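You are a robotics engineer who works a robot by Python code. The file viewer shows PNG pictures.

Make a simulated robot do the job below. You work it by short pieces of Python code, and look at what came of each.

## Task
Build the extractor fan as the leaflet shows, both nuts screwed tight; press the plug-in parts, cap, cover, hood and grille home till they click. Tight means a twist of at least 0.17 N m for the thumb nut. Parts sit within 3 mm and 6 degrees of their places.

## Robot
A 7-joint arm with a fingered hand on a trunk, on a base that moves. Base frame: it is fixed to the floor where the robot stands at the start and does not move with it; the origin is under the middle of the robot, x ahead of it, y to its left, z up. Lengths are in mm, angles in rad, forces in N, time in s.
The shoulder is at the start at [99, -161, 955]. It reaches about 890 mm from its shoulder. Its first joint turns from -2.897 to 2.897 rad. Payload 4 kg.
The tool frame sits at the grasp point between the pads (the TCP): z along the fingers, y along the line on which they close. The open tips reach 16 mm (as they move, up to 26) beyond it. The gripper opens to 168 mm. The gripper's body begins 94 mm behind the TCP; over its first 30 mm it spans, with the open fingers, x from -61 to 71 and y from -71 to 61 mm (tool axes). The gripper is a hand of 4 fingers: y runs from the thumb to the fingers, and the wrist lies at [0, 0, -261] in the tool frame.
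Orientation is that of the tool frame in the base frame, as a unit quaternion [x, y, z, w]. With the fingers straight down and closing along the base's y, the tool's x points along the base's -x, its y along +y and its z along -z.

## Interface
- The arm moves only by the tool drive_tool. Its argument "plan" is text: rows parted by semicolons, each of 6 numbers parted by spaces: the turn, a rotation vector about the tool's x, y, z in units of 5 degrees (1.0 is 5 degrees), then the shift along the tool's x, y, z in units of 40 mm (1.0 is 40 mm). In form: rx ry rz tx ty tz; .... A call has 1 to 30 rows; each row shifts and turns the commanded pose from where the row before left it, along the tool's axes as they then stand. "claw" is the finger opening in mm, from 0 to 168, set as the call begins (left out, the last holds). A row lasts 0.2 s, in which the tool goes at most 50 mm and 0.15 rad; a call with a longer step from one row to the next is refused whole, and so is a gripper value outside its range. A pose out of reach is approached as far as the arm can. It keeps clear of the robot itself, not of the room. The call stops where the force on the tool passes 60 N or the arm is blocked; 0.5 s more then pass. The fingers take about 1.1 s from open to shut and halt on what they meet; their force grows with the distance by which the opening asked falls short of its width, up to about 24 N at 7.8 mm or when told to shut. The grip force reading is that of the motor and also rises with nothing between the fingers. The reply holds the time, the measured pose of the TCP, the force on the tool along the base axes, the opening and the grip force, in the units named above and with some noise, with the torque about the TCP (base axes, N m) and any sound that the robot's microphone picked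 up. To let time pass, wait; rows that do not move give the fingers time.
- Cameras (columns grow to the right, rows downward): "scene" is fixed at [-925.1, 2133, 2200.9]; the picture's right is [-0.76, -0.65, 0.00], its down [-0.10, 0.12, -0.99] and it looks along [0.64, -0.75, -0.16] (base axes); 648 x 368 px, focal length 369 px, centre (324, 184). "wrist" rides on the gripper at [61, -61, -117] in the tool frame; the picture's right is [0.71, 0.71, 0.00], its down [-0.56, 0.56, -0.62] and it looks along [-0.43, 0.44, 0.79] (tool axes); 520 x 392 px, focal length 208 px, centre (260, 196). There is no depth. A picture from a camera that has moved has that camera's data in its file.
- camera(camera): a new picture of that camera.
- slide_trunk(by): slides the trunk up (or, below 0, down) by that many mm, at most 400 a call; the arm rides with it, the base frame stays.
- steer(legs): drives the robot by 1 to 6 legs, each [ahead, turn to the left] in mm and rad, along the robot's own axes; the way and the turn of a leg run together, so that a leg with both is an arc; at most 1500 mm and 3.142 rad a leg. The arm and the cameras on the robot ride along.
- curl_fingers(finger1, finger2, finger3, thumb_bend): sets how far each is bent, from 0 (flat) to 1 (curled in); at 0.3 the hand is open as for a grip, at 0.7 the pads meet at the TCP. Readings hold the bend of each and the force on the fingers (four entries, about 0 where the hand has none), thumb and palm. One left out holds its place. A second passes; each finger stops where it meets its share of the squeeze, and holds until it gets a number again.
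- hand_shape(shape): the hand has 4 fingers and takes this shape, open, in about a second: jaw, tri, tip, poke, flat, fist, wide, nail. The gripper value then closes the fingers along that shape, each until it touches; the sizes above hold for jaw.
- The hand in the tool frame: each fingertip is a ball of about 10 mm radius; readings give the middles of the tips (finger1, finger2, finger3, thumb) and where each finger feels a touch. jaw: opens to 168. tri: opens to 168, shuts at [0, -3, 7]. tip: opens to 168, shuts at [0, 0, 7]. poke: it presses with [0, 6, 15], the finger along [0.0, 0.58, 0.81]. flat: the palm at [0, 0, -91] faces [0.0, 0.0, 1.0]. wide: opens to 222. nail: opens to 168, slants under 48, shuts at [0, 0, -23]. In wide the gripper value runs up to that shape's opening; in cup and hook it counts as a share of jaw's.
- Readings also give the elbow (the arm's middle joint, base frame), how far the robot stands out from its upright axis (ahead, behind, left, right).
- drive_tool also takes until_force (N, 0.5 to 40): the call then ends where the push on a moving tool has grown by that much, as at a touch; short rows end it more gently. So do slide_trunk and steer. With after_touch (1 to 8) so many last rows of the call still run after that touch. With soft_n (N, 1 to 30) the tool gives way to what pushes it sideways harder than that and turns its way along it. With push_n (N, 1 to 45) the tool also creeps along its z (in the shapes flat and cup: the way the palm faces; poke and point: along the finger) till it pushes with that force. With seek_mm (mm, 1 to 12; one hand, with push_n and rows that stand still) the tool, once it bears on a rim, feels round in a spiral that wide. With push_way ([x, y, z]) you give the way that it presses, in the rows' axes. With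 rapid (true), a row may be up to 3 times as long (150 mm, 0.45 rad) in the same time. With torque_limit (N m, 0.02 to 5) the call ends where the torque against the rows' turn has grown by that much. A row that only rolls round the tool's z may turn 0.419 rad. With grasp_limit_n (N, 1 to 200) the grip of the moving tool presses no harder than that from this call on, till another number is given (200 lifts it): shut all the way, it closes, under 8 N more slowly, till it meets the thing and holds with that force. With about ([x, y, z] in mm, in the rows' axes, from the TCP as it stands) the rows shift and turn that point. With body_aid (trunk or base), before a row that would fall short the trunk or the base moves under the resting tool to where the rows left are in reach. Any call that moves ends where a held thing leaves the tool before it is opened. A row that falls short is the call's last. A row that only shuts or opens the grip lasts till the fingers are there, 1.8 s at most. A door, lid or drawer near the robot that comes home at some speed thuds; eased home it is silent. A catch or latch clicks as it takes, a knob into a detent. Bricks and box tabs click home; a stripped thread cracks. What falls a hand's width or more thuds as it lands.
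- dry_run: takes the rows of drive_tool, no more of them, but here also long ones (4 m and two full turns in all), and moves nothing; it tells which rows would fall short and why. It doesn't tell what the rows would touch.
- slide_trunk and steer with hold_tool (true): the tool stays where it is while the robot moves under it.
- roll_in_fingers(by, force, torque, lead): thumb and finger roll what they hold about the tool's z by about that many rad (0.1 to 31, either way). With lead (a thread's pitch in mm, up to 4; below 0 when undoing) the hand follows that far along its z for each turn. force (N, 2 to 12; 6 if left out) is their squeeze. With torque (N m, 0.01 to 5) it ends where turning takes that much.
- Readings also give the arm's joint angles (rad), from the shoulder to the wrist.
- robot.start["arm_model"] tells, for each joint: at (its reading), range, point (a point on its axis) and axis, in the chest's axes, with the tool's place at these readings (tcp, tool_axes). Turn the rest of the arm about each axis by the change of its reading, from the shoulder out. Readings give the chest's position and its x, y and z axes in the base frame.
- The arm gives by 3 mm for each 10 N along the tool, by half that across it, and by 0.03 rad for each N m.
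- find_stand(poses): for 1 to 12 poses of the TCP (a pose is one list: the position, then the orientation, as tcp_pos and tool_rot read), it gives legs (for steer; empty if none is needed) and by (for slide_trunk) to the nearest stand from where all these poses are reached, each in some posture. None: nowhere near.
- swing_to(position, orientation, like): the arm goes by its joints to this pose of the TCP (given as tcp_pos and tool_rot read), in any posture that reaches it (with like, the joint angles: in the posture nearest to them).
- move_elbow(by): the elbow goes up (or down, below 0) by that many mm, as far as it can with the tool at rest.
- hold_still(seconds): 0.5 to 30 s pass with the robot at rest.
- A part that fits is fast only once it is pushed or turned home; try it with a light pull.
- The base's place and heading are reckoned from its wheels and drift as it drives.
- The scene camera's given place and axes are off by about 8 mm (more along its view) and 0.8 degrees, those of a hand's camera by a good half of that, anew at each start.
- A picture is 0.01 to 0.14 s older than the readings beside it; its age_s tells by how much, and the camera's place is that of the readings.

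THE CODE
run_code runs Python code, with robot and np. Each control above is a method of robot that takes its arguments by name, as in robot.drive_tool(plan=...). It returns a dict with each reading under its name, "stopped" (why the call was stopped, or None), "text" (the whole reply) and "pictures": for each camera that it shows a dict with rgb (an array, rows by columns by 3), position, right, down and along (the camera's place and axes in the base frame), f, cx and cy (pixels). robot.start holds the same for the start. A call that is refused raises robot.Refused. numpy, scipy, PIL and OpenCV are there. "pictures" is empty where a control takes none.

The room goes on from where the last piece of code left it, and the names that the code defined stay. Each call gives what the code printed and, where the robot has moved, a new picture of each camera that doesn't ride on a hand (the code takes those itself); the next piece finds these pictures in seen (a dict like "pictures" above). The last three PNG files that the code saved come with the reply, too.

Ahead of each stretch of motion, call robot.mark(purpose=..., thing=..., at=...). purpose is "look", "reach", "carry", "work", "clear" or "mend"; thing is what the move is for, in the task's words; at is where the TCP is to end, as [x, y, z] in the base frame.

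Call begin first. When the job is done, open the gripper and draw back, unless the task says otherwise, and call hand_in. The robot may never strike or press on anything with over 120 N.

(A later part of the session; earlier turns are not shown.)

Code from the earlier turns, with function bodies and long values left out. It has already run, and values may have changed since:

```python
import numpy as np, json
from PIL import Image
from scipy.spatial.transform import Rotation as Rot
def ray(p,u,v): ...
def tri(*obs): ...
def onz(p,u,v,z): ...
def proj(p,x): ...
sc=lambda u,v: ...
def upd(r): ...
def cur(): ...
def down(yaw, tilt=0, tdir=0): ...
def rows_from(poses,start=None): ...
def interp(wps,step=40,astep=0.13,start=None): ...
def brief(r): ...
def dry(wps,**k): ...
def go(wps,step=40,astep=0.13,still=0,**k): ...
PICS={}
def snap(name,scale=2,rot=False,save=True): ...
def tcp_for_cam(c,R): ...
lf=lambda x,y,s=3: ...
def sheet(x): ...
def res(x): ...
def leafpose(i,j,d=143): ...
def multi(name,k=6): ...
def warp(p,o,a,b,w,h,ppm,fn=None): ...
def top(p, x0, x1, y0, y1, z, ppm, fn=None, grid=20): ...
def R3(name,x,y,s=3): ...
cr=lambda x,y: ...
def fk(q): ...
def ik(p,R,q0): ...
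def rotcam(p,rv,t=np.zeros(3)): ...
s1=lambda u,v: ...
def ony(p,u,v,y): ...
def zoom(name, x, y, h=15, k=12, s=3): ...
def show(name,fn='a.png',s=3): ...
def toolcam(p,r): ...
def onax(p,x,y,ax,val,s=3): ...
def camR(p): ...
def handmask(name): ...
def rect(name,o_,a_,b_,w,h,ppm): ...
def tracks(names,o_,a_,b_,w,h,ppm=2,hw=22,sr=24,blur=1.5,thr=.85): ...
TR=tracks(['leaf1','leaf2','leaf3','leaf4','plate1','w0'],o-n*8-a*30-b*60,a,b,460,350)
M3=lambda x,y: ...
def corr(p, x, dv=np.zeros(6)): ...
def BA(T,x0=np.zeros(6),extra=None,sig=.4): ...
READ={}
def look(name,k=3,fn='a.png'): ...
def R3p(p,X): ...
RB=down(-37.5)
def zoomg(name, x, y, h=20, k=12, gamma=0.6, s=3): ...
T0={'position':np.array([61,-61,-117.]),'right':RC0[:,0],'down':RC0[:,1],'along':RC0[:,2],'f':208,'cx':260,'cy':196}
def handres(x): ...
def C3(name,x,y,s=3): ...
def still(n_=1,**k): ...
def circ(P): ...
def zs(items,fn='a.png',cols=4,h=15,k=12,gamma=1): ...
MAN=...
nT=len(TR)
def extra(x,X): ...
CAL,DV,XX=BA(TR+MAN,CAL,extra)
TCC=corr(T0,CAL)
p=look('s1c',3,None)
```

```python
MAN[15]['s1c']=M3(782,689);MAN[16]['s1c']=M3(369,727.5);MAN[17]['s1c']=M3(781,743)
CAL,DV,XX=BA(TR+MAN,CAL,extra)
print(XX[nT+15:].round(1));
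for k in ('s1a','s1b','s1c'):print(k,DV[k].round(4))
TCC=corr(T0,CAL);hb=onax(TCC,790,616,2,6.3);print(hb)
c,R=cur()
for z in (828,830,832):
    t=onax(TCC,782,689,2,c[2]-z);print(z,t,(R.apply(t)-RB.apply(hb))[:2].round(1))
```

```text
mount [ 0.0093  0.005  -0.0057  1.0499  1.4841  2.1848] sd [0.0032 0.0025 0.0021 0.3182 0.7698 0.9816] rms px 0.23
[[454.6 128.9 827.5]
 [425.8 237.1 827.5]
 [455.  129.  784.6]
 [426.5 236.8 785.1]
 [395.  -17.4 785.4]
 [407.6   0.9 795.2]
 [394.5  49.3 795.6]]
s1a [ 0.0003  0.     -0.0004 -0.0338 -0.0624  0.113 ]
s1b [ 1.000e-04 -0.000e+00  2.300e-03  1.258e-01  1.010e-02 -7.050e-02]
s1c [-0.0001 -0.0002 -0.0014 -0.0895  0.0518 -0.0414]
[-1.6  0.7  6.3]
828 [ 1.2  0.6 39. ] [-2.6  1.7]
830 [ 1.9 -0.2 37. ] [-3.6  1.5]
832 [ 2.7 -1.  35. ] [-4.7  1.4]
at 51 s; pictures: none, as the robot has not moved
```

```python
c,R=cur();tx=c[:2]+[-2.3,1.6]
r=go([((*tx,853),RB,7),((*tx,834),RB,2)],until_force=2.5)
```

```text
{'stopped': "stopped in row 10: the force on the tool changed by as much as was asked; the commanded pose now lies on the row's line, as far along as the tool got", 'time_s': 53.6, 'tcp_pos': [451.2, 130.5, 843.7], 'tool_rot': [0.323, 0.946, 0.001, 0.002], 'wrist_force': [0.7, -1.6, 1.0], 'wrist_torque': [-0.03, -0.03, 0.0], 'opening': 14.3, 'grip_force': 10.1, 'finger forces': [9.1, 9.5, 10.4, 0.0, 9.3, 0.0]}
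  >> touch: [[8.2, 0.0, 7.6], [0.1, 10.4, 5.8], [-10.1, 0.8, 6.4], [-0.9, -8.3, 5.6]]
at 54 s; pictures: scene
```

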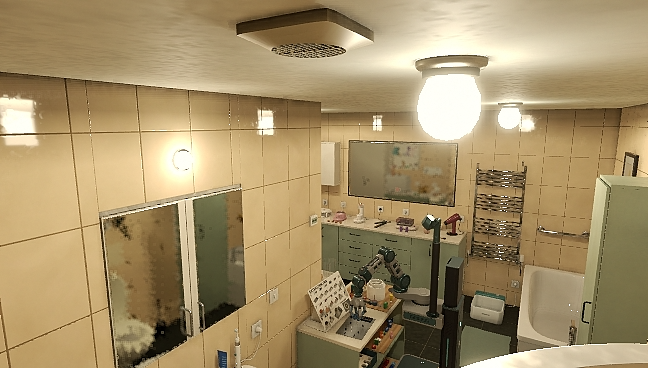

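```python
r=still(3,push_n=5,seek_mm=3)
print(r['fingertips'])
p=look('s1d',2,'a.png')
```

```text
{'stopped': 'stopped in row 3: it sank and bears again, or is held from two sides; the commanded pose is now the measured one', 'time_s': 64.6, 'tcp_pos': [454.7, 131.5, 802.6], 'tool_rot': [0.321, 0.947, -0.001, -0.007], 'wrist_force': [-0.3, -1.2, 0.1], 'wrist_torque': [0.01, 0.03, 0.01], 'opening': 14.4, 'grip_force': 10.3, 'finger forces': [9.6, 10.3, 10.5, 0.0, 8.7, 0.1]}
  >> mean force: [0.01, -0.3, 1.45] | touch: [[8.0, -0.8, 5.5], [-0.6, 8.5, 6.1], [-10.1, 1.0, 5.6], [-0.9, -7.2, 5.7]] | the tool went since the first touch: [2.1, 0.6, -39.8]
[[14.5, 0.9, 6.3], [0.1, 16.8, 5.8], [-15.7, -0.2, 6.1], [0.1, -14.4, 5.8]]
at 65 s; pictures: scene, a.png
```

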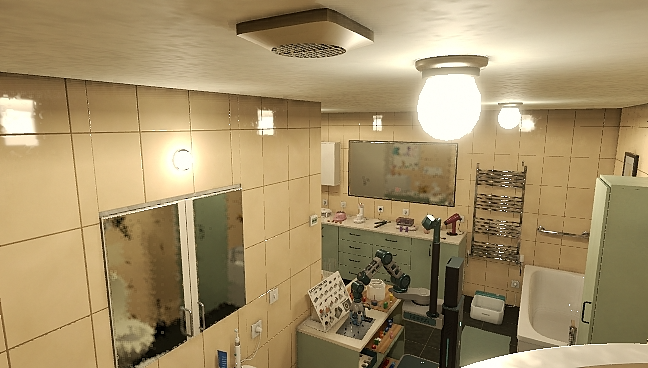

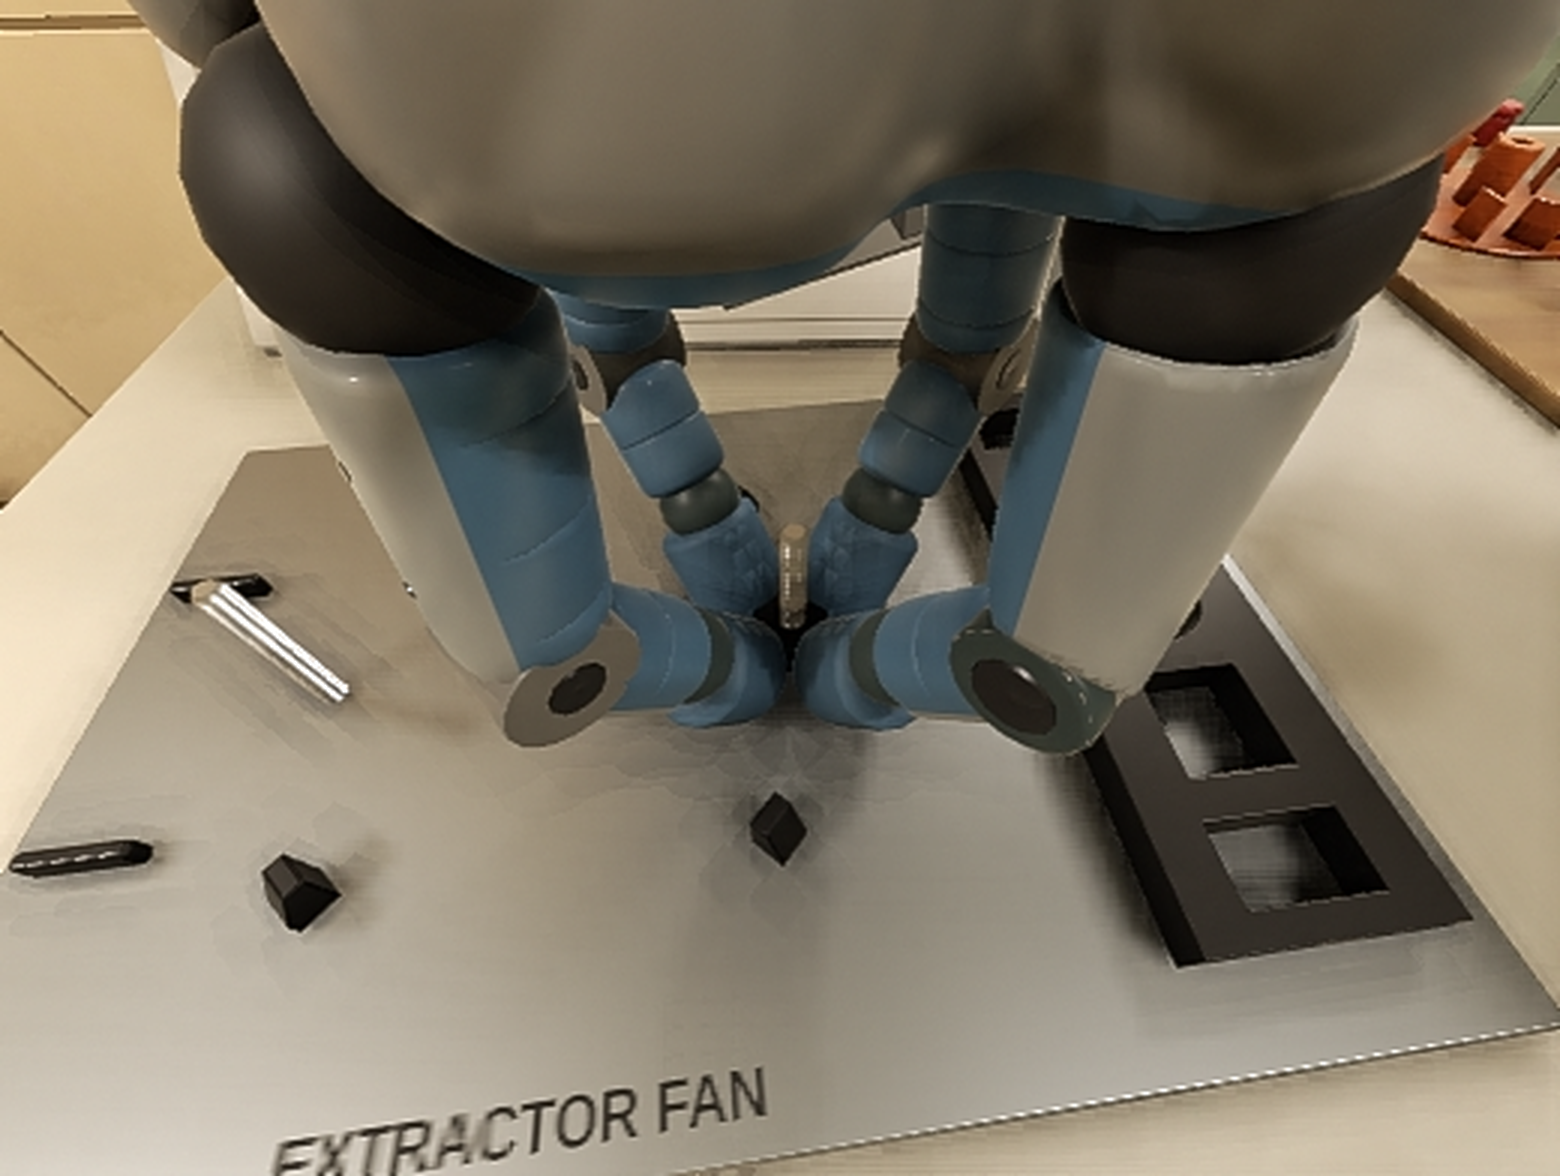

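```python
pc=corr(PICS['s1d'],CAL)
print([R3p(pc,XX[nT+i]) for i in range(15,22)])
zs([('s1d',793,545),('s1d',210,597),('s1d',335,690),('s1d',1465,915),('s1d',1195,962),('s1d',1515,1025)],cols=3,h=15)
for k in ('s1a','s1b','s1c','s1d'):
    r=READ[k] if k in READ else None
    pp,RR=fk(r['joint angles']);Cx=np.array(r['chest axes']).T
    print(k,(Cx@pp+r['chest position']).round(1),r['tcp_pos'],(Rot.from_matrix(Cx)*RR).as_quat().round(4),r['tool_rot'],r['chest position'])
```

```text
[array([795., 535.]), array([201., 591.]), array([793., 646.]), array([335., 693.]), array([1575., 1031.]), array([1474.,  926.]), array([1209.,  966.])]
s1a [469.6  28.6 906.4] [467.4, 28.4, 905.7] [0.3215 0.9469 0.0011 0.002 ] [0.322, 0.947, 0.001, 0.002] [138.3, -350.6, 1035.2]
s1b [461.  130.1 882.2] [458.4, 131.5, 881.4] [3.224e-01 9.466e-01 7.000e-04 1.900e-03] [0.322, 0.947, 0.001, 0.003] [138.3, -350.6, 1035.2]
s1c [455.  127.3 866.5] [454.1, 128.3, 867.0] [ 3.218e-01  9.468e-01 -4.000e-04 -4.000e-03] [0.322, 0.947, 0.0, -0.004] [138.3, -350.5, 1035.2]
s1d [457.1 129.2 803.6] [454.7, 131.5, 802.6] [ 3.215e-01  9.469e-01 -3.000e-04 -6.000e-03] [0.321, 0.947, -0.001, -0.007] [138.3, -350.6, 1035.1]
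at 65 s; pictures: a.png
```

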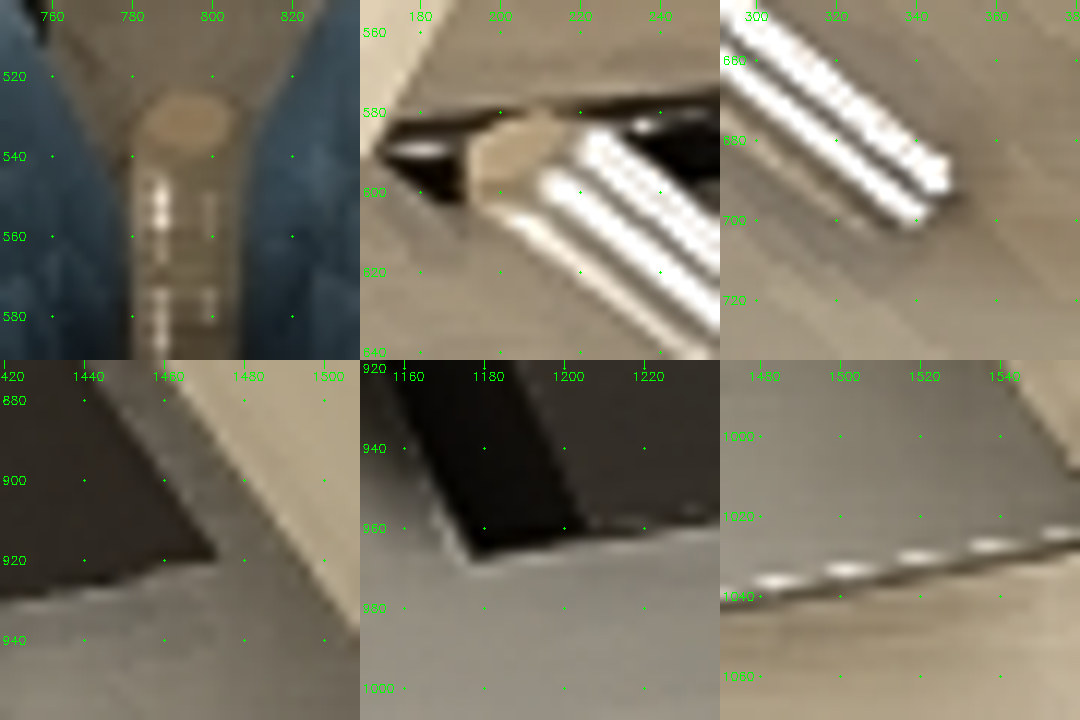

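```python
MAN[15]['s1d']=M3(794,531);MAN[16]['s1d']=M3(204,591);MAN[20]['s1d']=M3(1474,919.5);MAN[21]['s1d']=M3(1206,961)
robot.mark(purpose='clear',thing='rubber bush',at=[455,130,860])
r=still(1,claw=27)
c,R=cur()
robot.mark(purpose='reach',thing='rubber bush',at=[484,-380,807])
RC=down(-14)
r=go([((455,130,852),RB,25),((455,90,895),RB),((452,-100,935),down(-28)),((460,-300,950),down(-18)),((476,-378,935),RC,30),((479,-380,885),RC,25)],step=45,still=2)
p=look('b1a',3,'a.png');print(r['joint angles'],r['chest position'],r['fingertips'])
```

```text
{'stopped': None, 'time_s': 65.9, 'tcp_pos': [454.8, 131.6, 802.7], 'tool_rot': [0.321, 0.947, -0.001, -0.007], 'wrist_force': [-0.3, -0.1, 0.6], 'wrist_torque': [0.0, 0.03, 0.06], 'opening': 29.1, 'grip_force': 8.6, 'finger forces': [0.1, 0.0, 0.0, 0.0, 0.0, 0.0]}
  >> mean force: [-0.18, -0.29, 0.99]
{'stopped': None, 'time_s': 70.5, 'tcp_pos': [478.3, -382.1, 884.3], 'tool_rot': [0.12, 0.993, 0.0, 0.0], 'wrist_force': [0.0, -0.4, 0.0], 'wrist_torque': [-0.01, -0.02, -0.01], 'opening': 26.4, 'grip_force': 0.1, 'finger forces': [0.0, 0.0, 0.0, 0.0, 0.1, 0.0]}
  >> mean force: [0.27, 0.11, -0.5]
[1.176, -1.445, -0.251, 2.508, -0.002, 0.885, -0.867] [137.2, -349.6, 1035.0] [[23.7, 0.5, 6.9], [0.1, 23.5, 6.2], [-22.7, 0.3, 6.4], [-0.3, -23.3, 6.7]]
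at 71 s; pictures: scene, a.png
```

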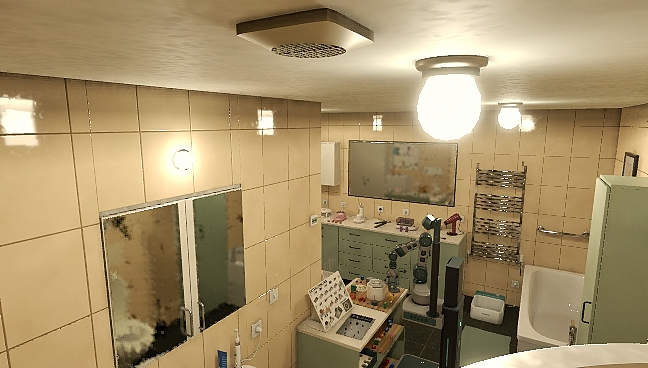

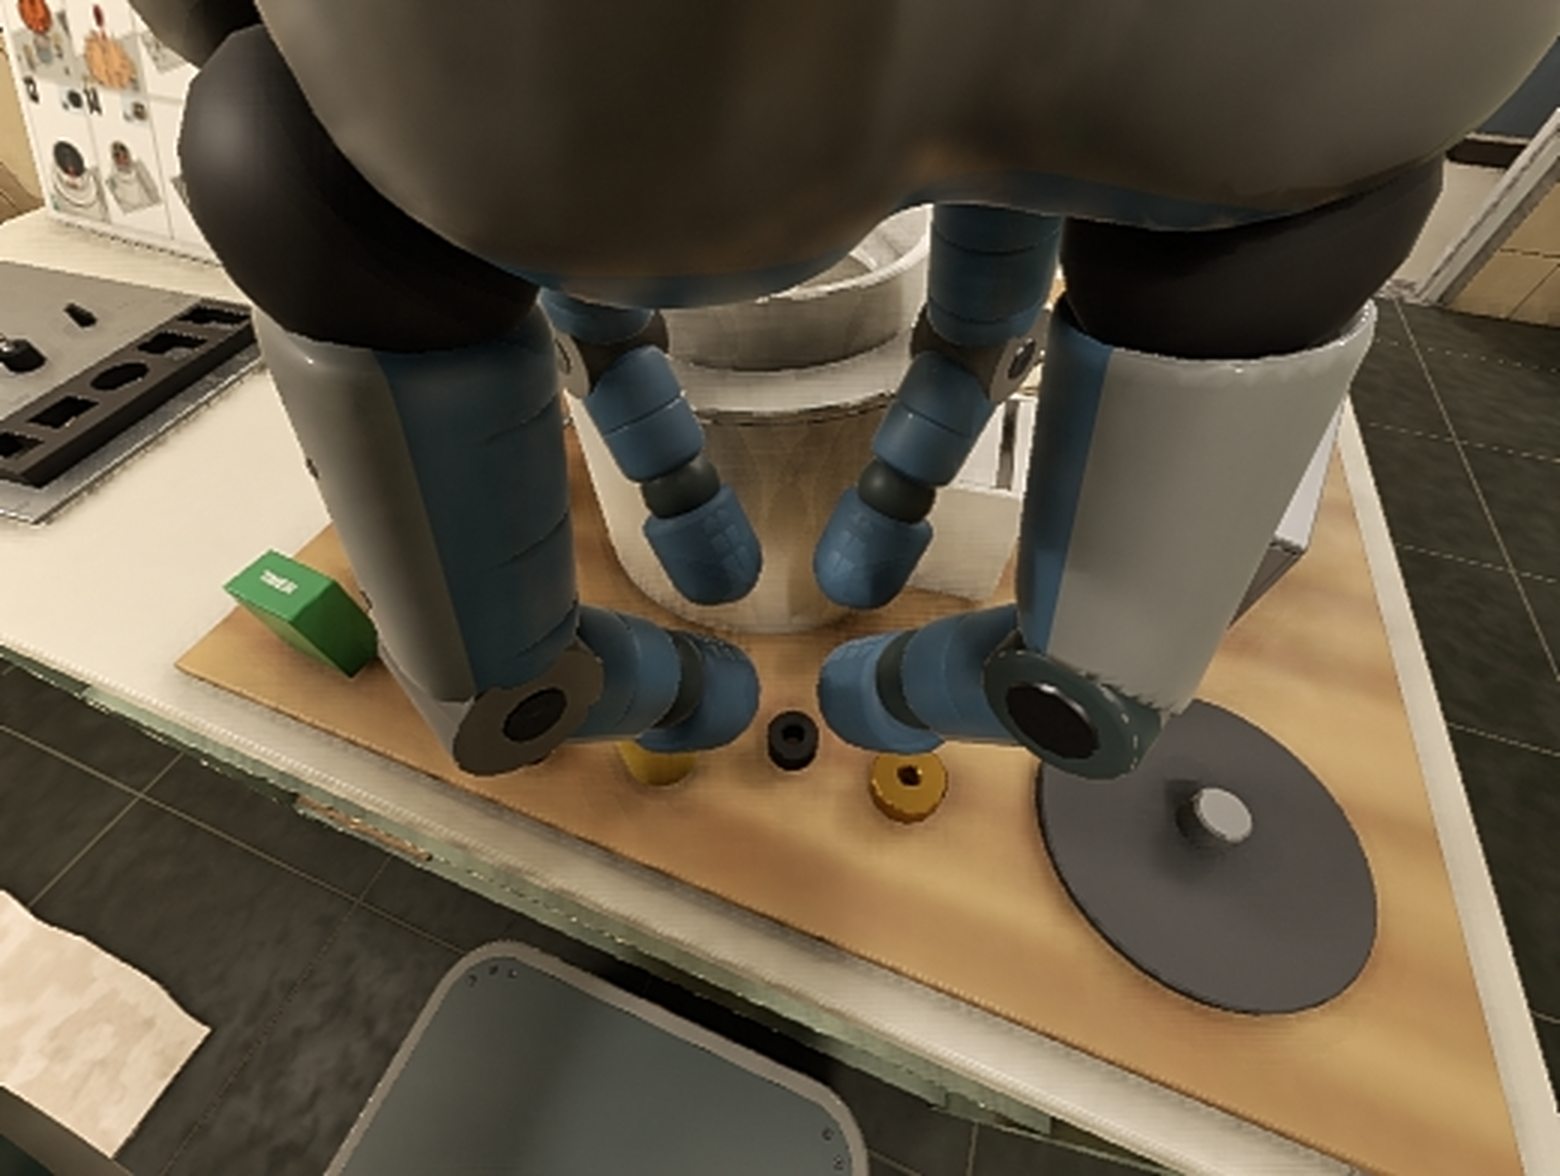

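```python
B1=onz(*C3('b1a',792,733),800);N2=onz(*C3('b1a',909,777),801);print(B1,N2,tri(C3('b1a',792,733),C3('b2d',243,585)),tri(C3('b1a',909,777),C3('b2d',265,652)))
print('yellow base',onz(*C3('b1a',662,752),789),tri(C3('b2d',100,490),C3('b2c',55,452)),onz(*C3('b2d',100,490),836))
print('hood',circ([onz(*C3('b1a',*uv),789) for uv in ((625,575),(660,608),(720,628),(790,631),(835,622))]))
print('hood sh',circ([onz(*C3('b1a',*uv),898) for uv in ((700,406),(760,412),(830,408),(890,392))]))
print('hood front',onz(*C3('b1a',775,632),789))
def fingers(c,R,r):
    # spheres along the four fingers: (radius from axis, z, ball radius)
    prof=[(r,7,10),(r+7.5,-3,10.5),(r+15,-13,9.5),(r+24,-27,11),(r*.75+39,-44,12),(r*.4+45,-68,12),(52,-92,14)]
    return [(c+R.apply([rr*np.cos(a_),rr*np.sin(a_),z]),rad,k) for k,a_ in enumerate(np.radians([0,90,180,270])) for rr,z,rad in prof]
def clear(c,R,r,cyls):
    out={}
    for nm,(x,y,rad,zt) in cyls.items():
        out[nm]=min((round(float(np.hypot(max(np.hypot(P[0]-x,P[1]-y)-rad,0),max(P[2]-zt,0))-s_),1),k) for P,s_,k in fingers(np.array(c,float),R,r))
    return out
cy=dict(hood=(584,-307,72,898),nut=(N2[0],N2[1],12,802),yel=(458,-342,13,836),bush=(B1[0],B1[1],9,800))
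for ps in (-8,-12,-16,-20):print(ps,clear([B1[0]-1,B1[1]+1,807],down(ps),23.3,cy))
dry([((B1[0],B1[1],805),RC)]);
```

```text
[ 486.6 -380.3  800. ] [ 493.  -421.2  801. ] (array([ 486.3, -380.6,  800.4]), [0.2, 0.2]) (array([ 492.6, -421.2,  802. ]), [0.1, 0.1])
yellow base [ 460.6 -342.1  789. ] (array([ 447.5, -318.5,  818.1]), [0.2, 0.2]) [ 462.5 -348.4  836. ]
hood (array([ 588.3, -305.4,   77.4]), np.float64(0.8))
hood sh (array([ 577.7, -317.1,   64.3]), np.float64(0.1))
hood front [ 525.1 -349.4  789. ]
-8 {'hood': (6.4, 2), 'nut': (-1.4, 3), 'yel': (9.1, 1), 'bush': (3.2, 2)}
-12 {'hood': (4.2, 1), 'nut': (-0.4, 3), 'yel': (7.5, 0), 'bush': (3.1, 2)}
-16 {'hood': (0.8, 1), 'nut': (0.9, 3), 'yel': (5.4, 0), 'bush': (3.1, 2)}
-20 {'hood': (-2.6, 1), 'nut': (2.4, 3), 'yel': (3.0, 0), 'bush': (3.0, 2)}
2 every row is in reach
fingertips at the last pose, as now bent (base frame): [[465.0, -373.0, 799.0], [493.0, -356.0, 800.0], [510.0, -384.0, 799.0], [482.0, -401.0, 799.0]]
at 71 s; pictures: scene
```

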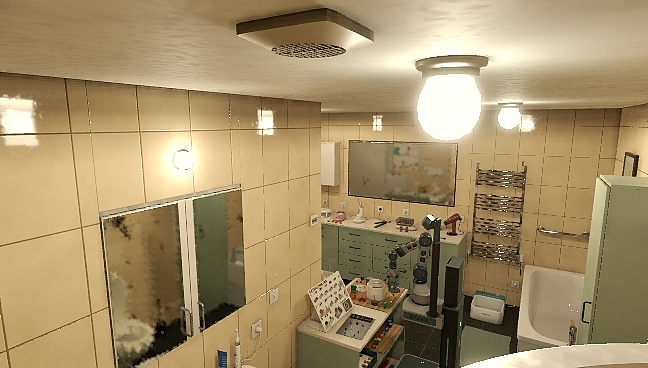

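```python
RC=down(-13)
r=go([((484,-378.8,830),RC,20)],still=0)
r=go([((485,-378.8,812),RC,6),((485,-378.8,803),RC,1.5)],until_force=3)
p=look('b1b',1,'a.png')
```

```text
{'stopped': None, 'time_s': 71.6, 'tcp_pos': [483.8, -378.0, 832.1], 'tool_rot': [0.116, 0.993, 0.0, -0.001], 'wrist_force': [-0.4, 0.0, 0.3], 'wrist_torque': [0.0, 0.04, 0.0], 'opening': 26.4, 'grip_force': 0.2, 'finger forces': [0.0, 0.0, 0.0, 0.0, 0.1, 0.0]}
{'stopped': "stopped in row 10: the force on the tool changed by as much as was asked; the commanded pose now lies on the row's line, as far along as the tool got", 'time_s': 74.0, 'tcp_pos': [486.2, -379.2, 806.0], 'tool_rot': [0.112, 0.994, 0.001, -0.001], 'wrist_force': [0.3, -0.1, -0.8], 'wrist_torque': [-0.03, 0.0, 0.02], 'opening': 26.9, 'grip_force': 0.1, 'finger forces': [0.0, 0.0, 0.1, 0.1, 0.4, 0.0]}
  >> touch: [-, -, -, [-1.9, -24.1, 17.7]]
at 74 s; pictures: scene, a.png
```

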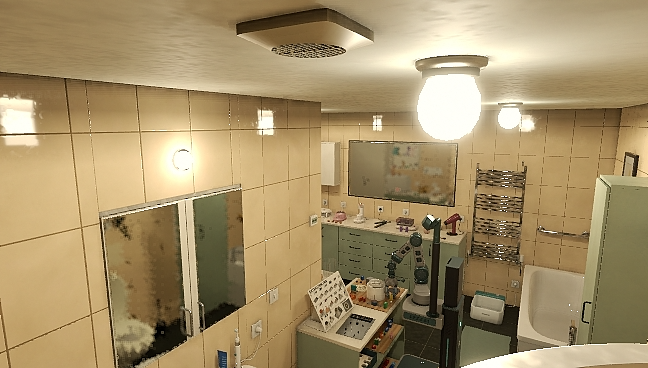

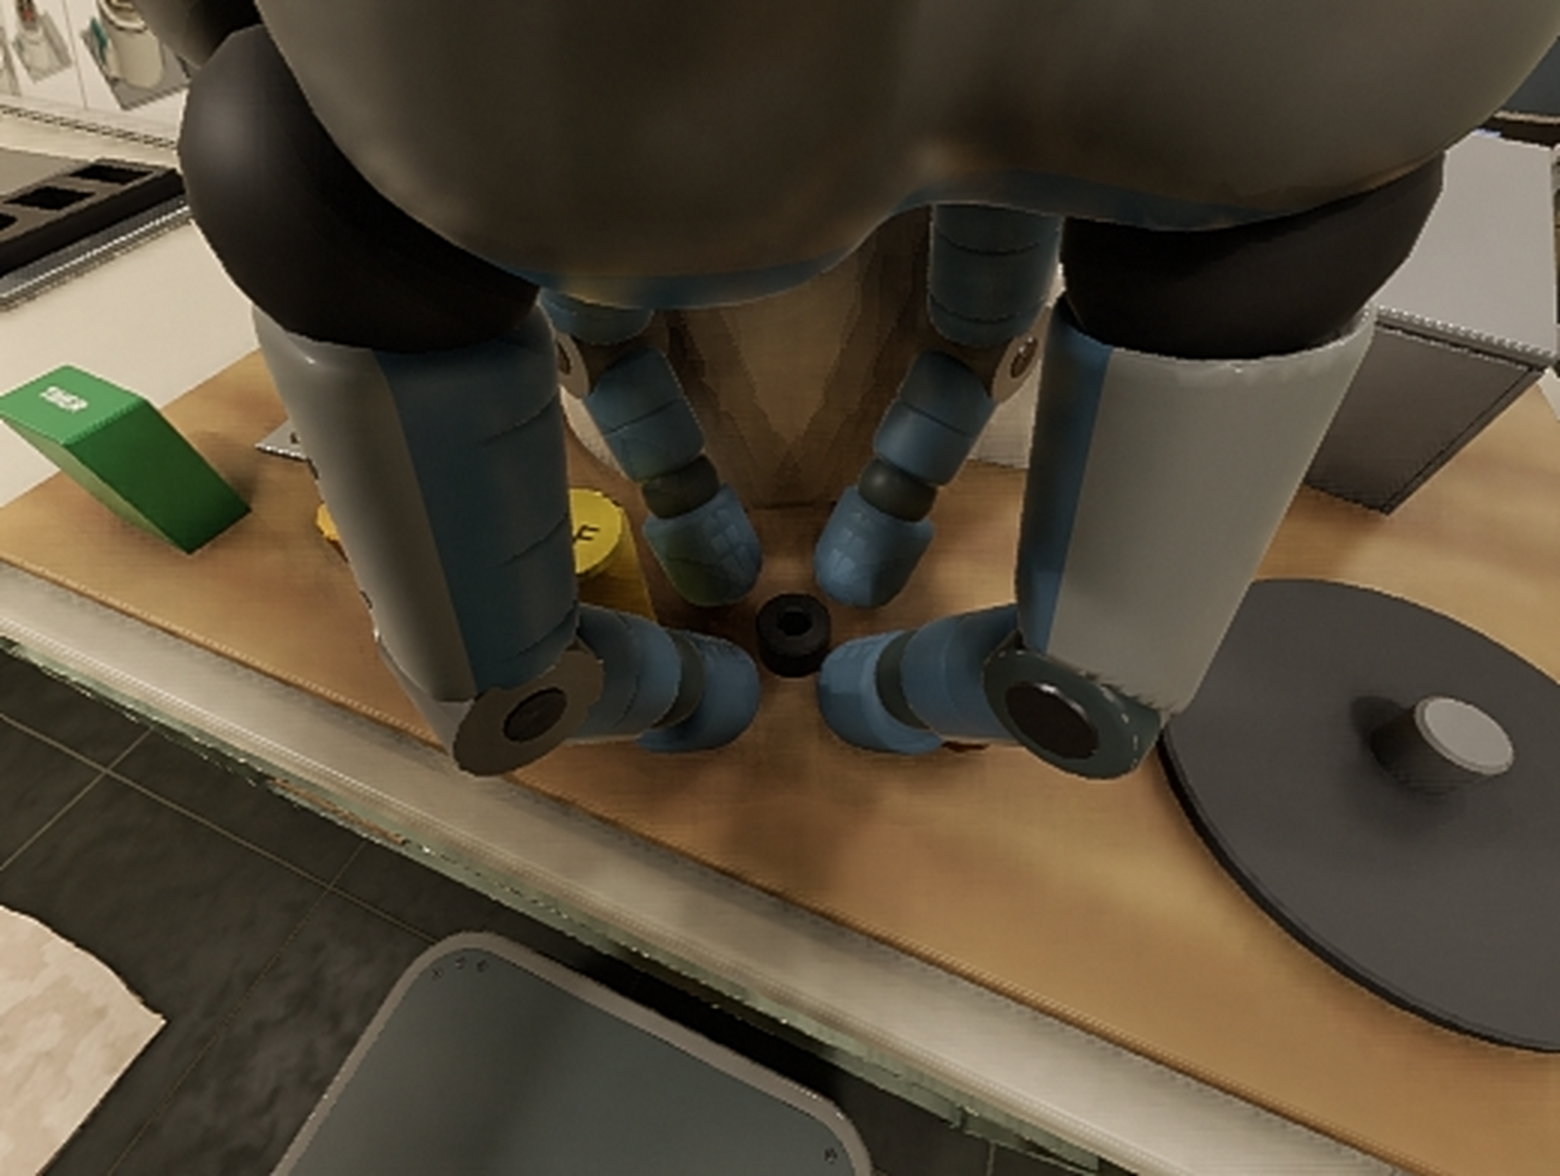

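```python
r=still(2,claw=0,grasp_limit_n=10);print(r['fingertips'])
robot.mark(purpose='carry',thing='rubber bush',at=[426,238,803])
r=go([((484,-380,830),RC,12),((478,-382,880),RC,30),((460,-360,935),RC),((448,-280,950),down(-20)),((440,-50,935),down(-32)),((428,190,895),RB),((425.5,238,872),RB,20)],step=45,still=3)
p=look('s2a',3,'a.png');print(r['joint angles'],r['chest position'],r['fingertips'])
zs([('s2a',790,735),('s2a',790,630),('s2a',1150,730)],'b.png',cols=3,h=20,gamma=.6)
```

```text
{'stopped': None, 'time_s': 74.9, 'tcp_pos': [486.3, -379.2, 806.4], 'tool_rot': [0.112, 0.994, 0.001, -0.001], 'wrist_force': [0.5, 0.1, 1.1], 'wrist_torque': [-0.02, -0.01, 0.05], 'opening': 11.3, 'grip_force': 9.8, 'finger forces': [2.9, 2.2, 2.7, 0.0, 3.5, 0.0]}
  >> mean force: [0.11, -0.35, 1.18] | touch: [[8.9, 0.2, 6.8], [0.9, 10.3, 6.6], [-8.4, 0.9, 7.6], [-1.1, -8.8, 11.0]]
[[16.1, 0.3, 7.2], [-0.3, 18.2, 6.7], [-16.8, 0.5, 6.8], [-0.3, -14.9, 7.2]]
{'stopped': None, 'time_s': 80.2, 'tcp_pos': [425.3, 240.2, 869.2], 'tool_rot': [0.321, 0.947, 0.0, 0.003], 'wrist_force': [-0.2, 0.2, -0.4], 'wrist_torque': [-0.01, -0.01, -0.01], 'opening': 13.5, 'grip_force': 10.1, 'finger forces': [8.5, 8.4, 8.9, 0.0, 8.8, 0.0]}
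  >> mean force: [0.37, 0.08, -0.51] | touch: [[8.5, 0.1, 6.3], [0.0, 9.9, 5.8], [-8.9, -0.6, 6.2], [-0.6, -7.2, 6.8]]
[-0.202, -1.037, 0.937, 0.859, 0.024, 1.346, 0.489] [136.9, -349.3, 1033.8] [[14.7, -0.2, 5.5], [-0.2, 16.8, 6.6], [-16.0, 0.1, 6.5], [0.4, -14.2, 5.8]]
at 80 s; pictures: scene, a.png, b.png
```

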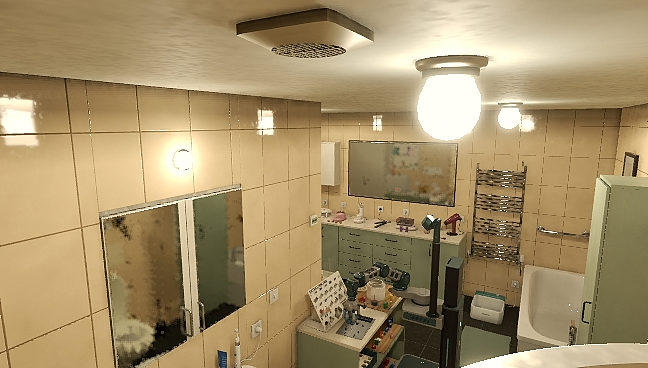

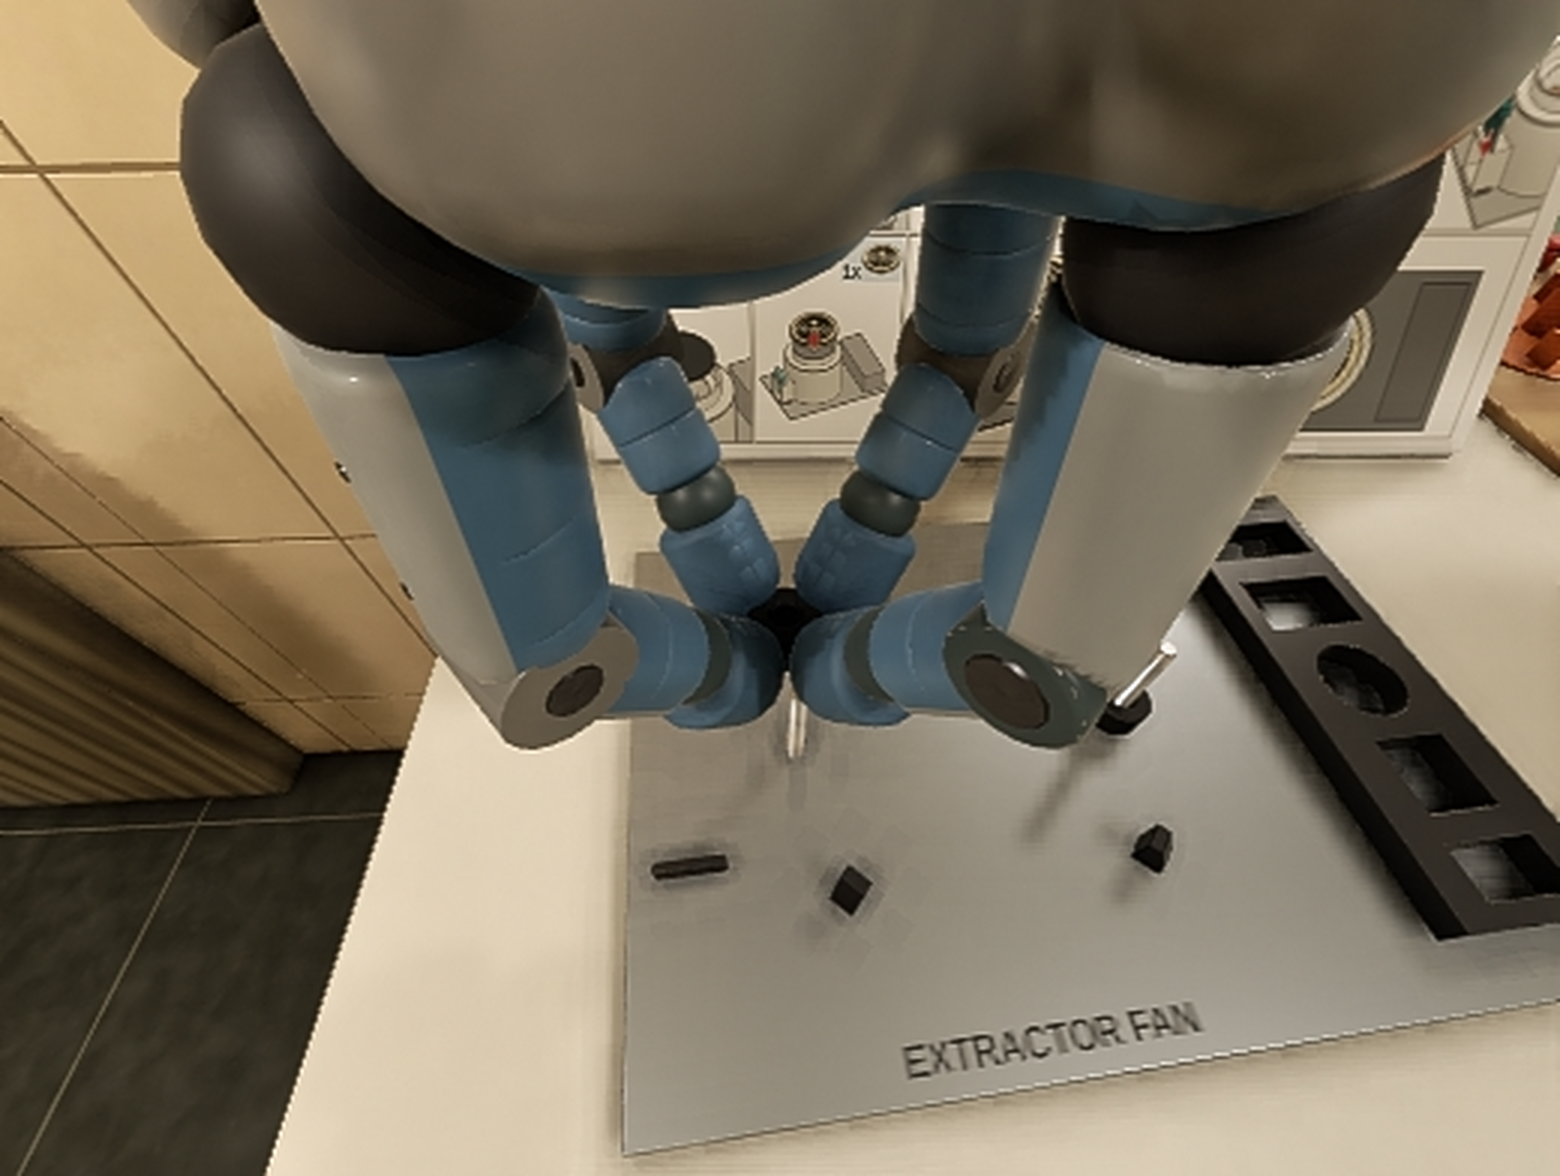

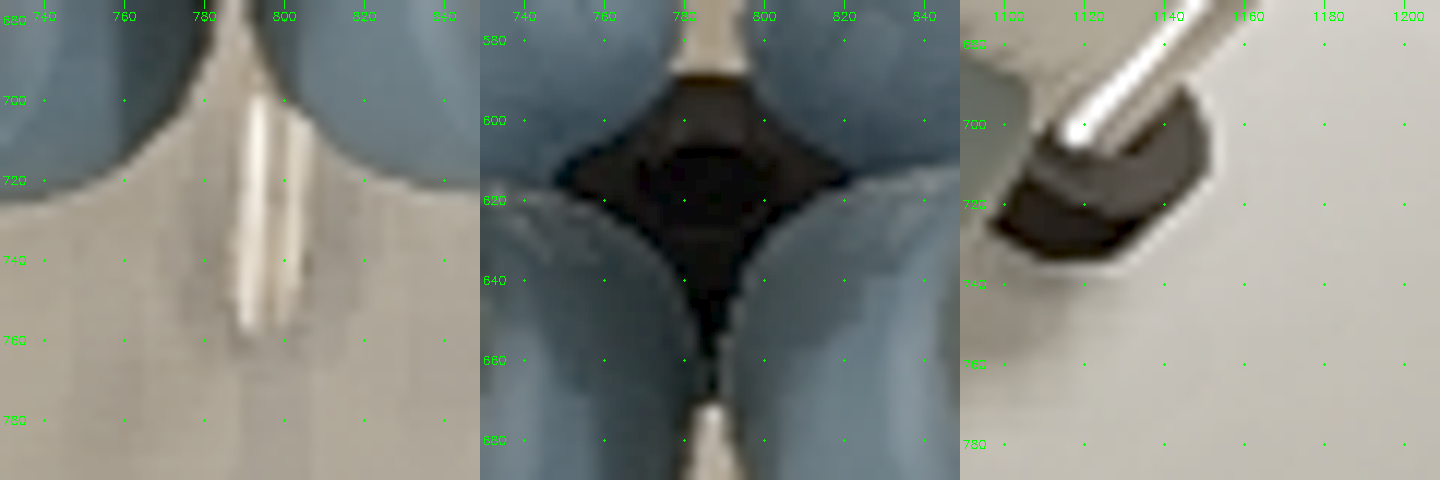

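```python
MAN[16]['s2a']=M3(798,688);MAN[18]['s2a']=M3(795.5,752);MAN[15]['s2a']=M3(1168,649)
CAL,DV,XX=BA(TR+MAN,CAL,extra);print(XX[nT+15:].round(1),DV['s2a'].round(4))
TCC=corr(T0,CAL);hb=onax(TCC,786,616,2,6.3);print(hb)
c,R=cur()
t=onax(TCC,798,688,2,c[2]-828);d=(R.apply(t)-RB.apply(hb))[:2];print(t,d.round(1),c[:2]+d, XX[nT+16][:2]-RB.apply(hb)[:2])
t=onax(TCC,795.5,752,2,c[2]-785);d2=(R.apply(t)-RB.apply(hb))[:2];print(t,d2.round(1),c[:2]+d2)
```

```text
mount [ 0.0082  0.0048 -0.0056  1.0754  1.3271  2.2262] sd [0.003  0.0023 0.0019 0.2972 0.7591 0.9745] rms px 0.24
[[454.7 128.8 828.1]
 [425.7 236.  828.3]
 [455.1 128.8 785.1]
 [426.2 235.7 786. ]
 [395.3 -17.2 786. ]
 [407.8   1.2 796.1]
 [394.8  49.3 795.5]] [-3.00e-04  3.00e-04  2.00e-04  2.36e-01 -2.22e-02 -1.11e-01]
[-0.9  1.4  6.3]
[-3.2 -1.5 41.2] [ 0.3 -3.8] [425.5961448  236.42120366] [424.10208503 235.45657198]
[-2.6 -2.2 84.2] [-0.4 -4.1] [424.93854087 236.14748756]
at 80 s; pictures: none, as the robot has not moved
```

```python
tx=np.array([425.2,236.3])
r=go([((*tx,850),RB,7)],still=1)
c,R=cur()
r=go([((*tx,848),RB,2),((*tx,836),RB,2),((*tx,808),RB,6),((*tx,800),RB,2)],until_force=4)
```

```text
{'stopped': None, 'time_s': 81.7, 'tcp_pos': [425.5, 235.2, 849.6], 'tool_rot': [0.321, 0.947, 0.002, 0.0], 'wrist_force': [0.8, -0.8, 0.2], 'wrist_torque': [-0.01, -0.02, -0.03], 'opening': 13.5, 'grip_force': 9.8, 'finger forces': [8.5, 8.5, 8.9, 0.1, 8.8, 0.0]}
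  >> touch: [[8.6, -0.6, 5.8], [0.1, 10.1, 5.5], [-9.1, -0.2, 5.3], [-0.5, -7.6, 6.3]]
{'stopped': "stopped in row 16: the force on the tool changed by as much as was asked; the commanded pose now lies on the row's line, as far along as the tool got", 'time_s': 85.9, 'tcp_pos': [426.3, 236.0, 803.3], 'tool_rot': [0.321, 0.947, -0.002, -0.002], 'wrist_force': [0.4, 0.1, 1.1], 'wrist_torque': [0.02, -0.02, -0.02], 'opening': 13.6, 'grip_force': 9.8, 'finger forces': [9.1, 9.0, 10.7, 0.0, 9.3, 0.1]}
  >> touch: [[8.5, 0.0, 5.9], [-0.1, 9.3, 5.7], [-9.1, 0.7, 7.4], [0.2, -6.9, 5.4]]
at 86 s; pictures: scene
```

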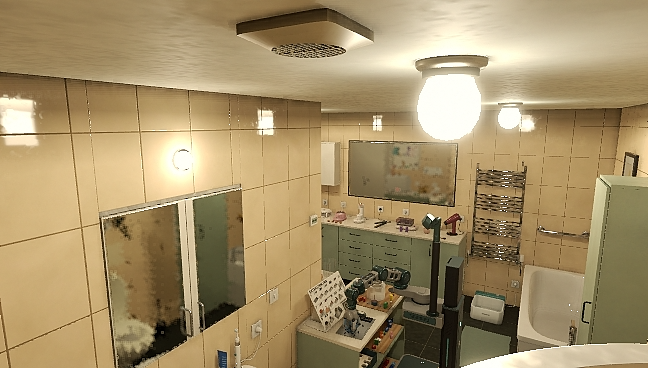

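```python
p=look('s2b',2,'b.png')
h1=onz(*C3('s1a',1263,617),792);h2=onz(*C3('s1a',1456,878),792);print(h1,h2,(h1+h2)/2,np.linalg.norm(h1-h2),np.degrees(np.arctan2(*(h1-h2)[1::-1])))
robot.mark(purpose='clear',thing='rubber bush',at=[426,236,855])
r=still(1,claw=27)
r=go([((426,236,852),RB,25)])
robot.mark(purpose='reach',thing='motor',at=[520,-193,815])
RM=down(-17)
r=go([((440,180,885),RB),((500,-120,905),down(-20)),((517,-190,898),RM,25)],step=45,still=2,claw=58)
p=look('m1',3,'a.png');print(r['joint angles'],r['fingertips'])
```

```text
[ 574.5 -176.3  792. ] [ 468.  -205.7  792. ] [ 521.25 -191.    792.  ] 110.48352818406913 15.432504450590034
{'stopped': None, 'time_s': 87.2, 'tcp_pos': [426.3, 236.1, 803.2], 'tool_rot': [0.321, 0.947, -0.002, -0.002], 'wrist_force': [-0.6, -0.6, -0.4], 'wrist_torque': [0.01, 0.01, 0.01], 'opening': 29.5, 'grip_force': 8.4, 'finger forces': [0.0, 0.1, 0.1, 0.0, 0.0, 0.1]}
  >> mean force: [-0.02, -0.23, 0.93]
{'stopped': None, 'time_s': 88.8, 'tcp_pos': [423.0, 236.7, 852.4], 'tool_rot': [0.325, 0.946, 0.001, 0.003], 'wrist_force': [-0.7, 1.2, 0.0], 'wrist_torque': [-0.04, 0.0, -0.01], 'opening': 28.1, 'grip_force': 0.1, 'finger forces': [0.0, 0.1, 0.0, 0.0, 0.1, 0.0]}
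{'stopped': None, 'time_s': 91.6, 'tcp_pos': [520.9, -190.3, 897.3], 'tool_rot': [0.146, 0.989, -0.001, 0.0], 'wrist_force': [-0.7, -0.4, 0.8], 'wrist_torque': [0.01, 0.01, 0.02], 'opening': 57.9, 'grip_force': 0.1, 'finger forces': [0.0, 0.0, 0.1, 0.0, 0.1, 0.0]}
  >> mean force: [-0.1, -0.62, -0.21]
[0.988, -1.705, 0.168, 1.979, 0.0, 0.997, -0.372] [[38.3, 0.1, 7.4], [-0.4, 38.3, 6.6], [-37.7, -0.2, 6.7], [-0.1, -37.9, 6.1]]
at 92 s; pictures: scene, b.png, a.png
```

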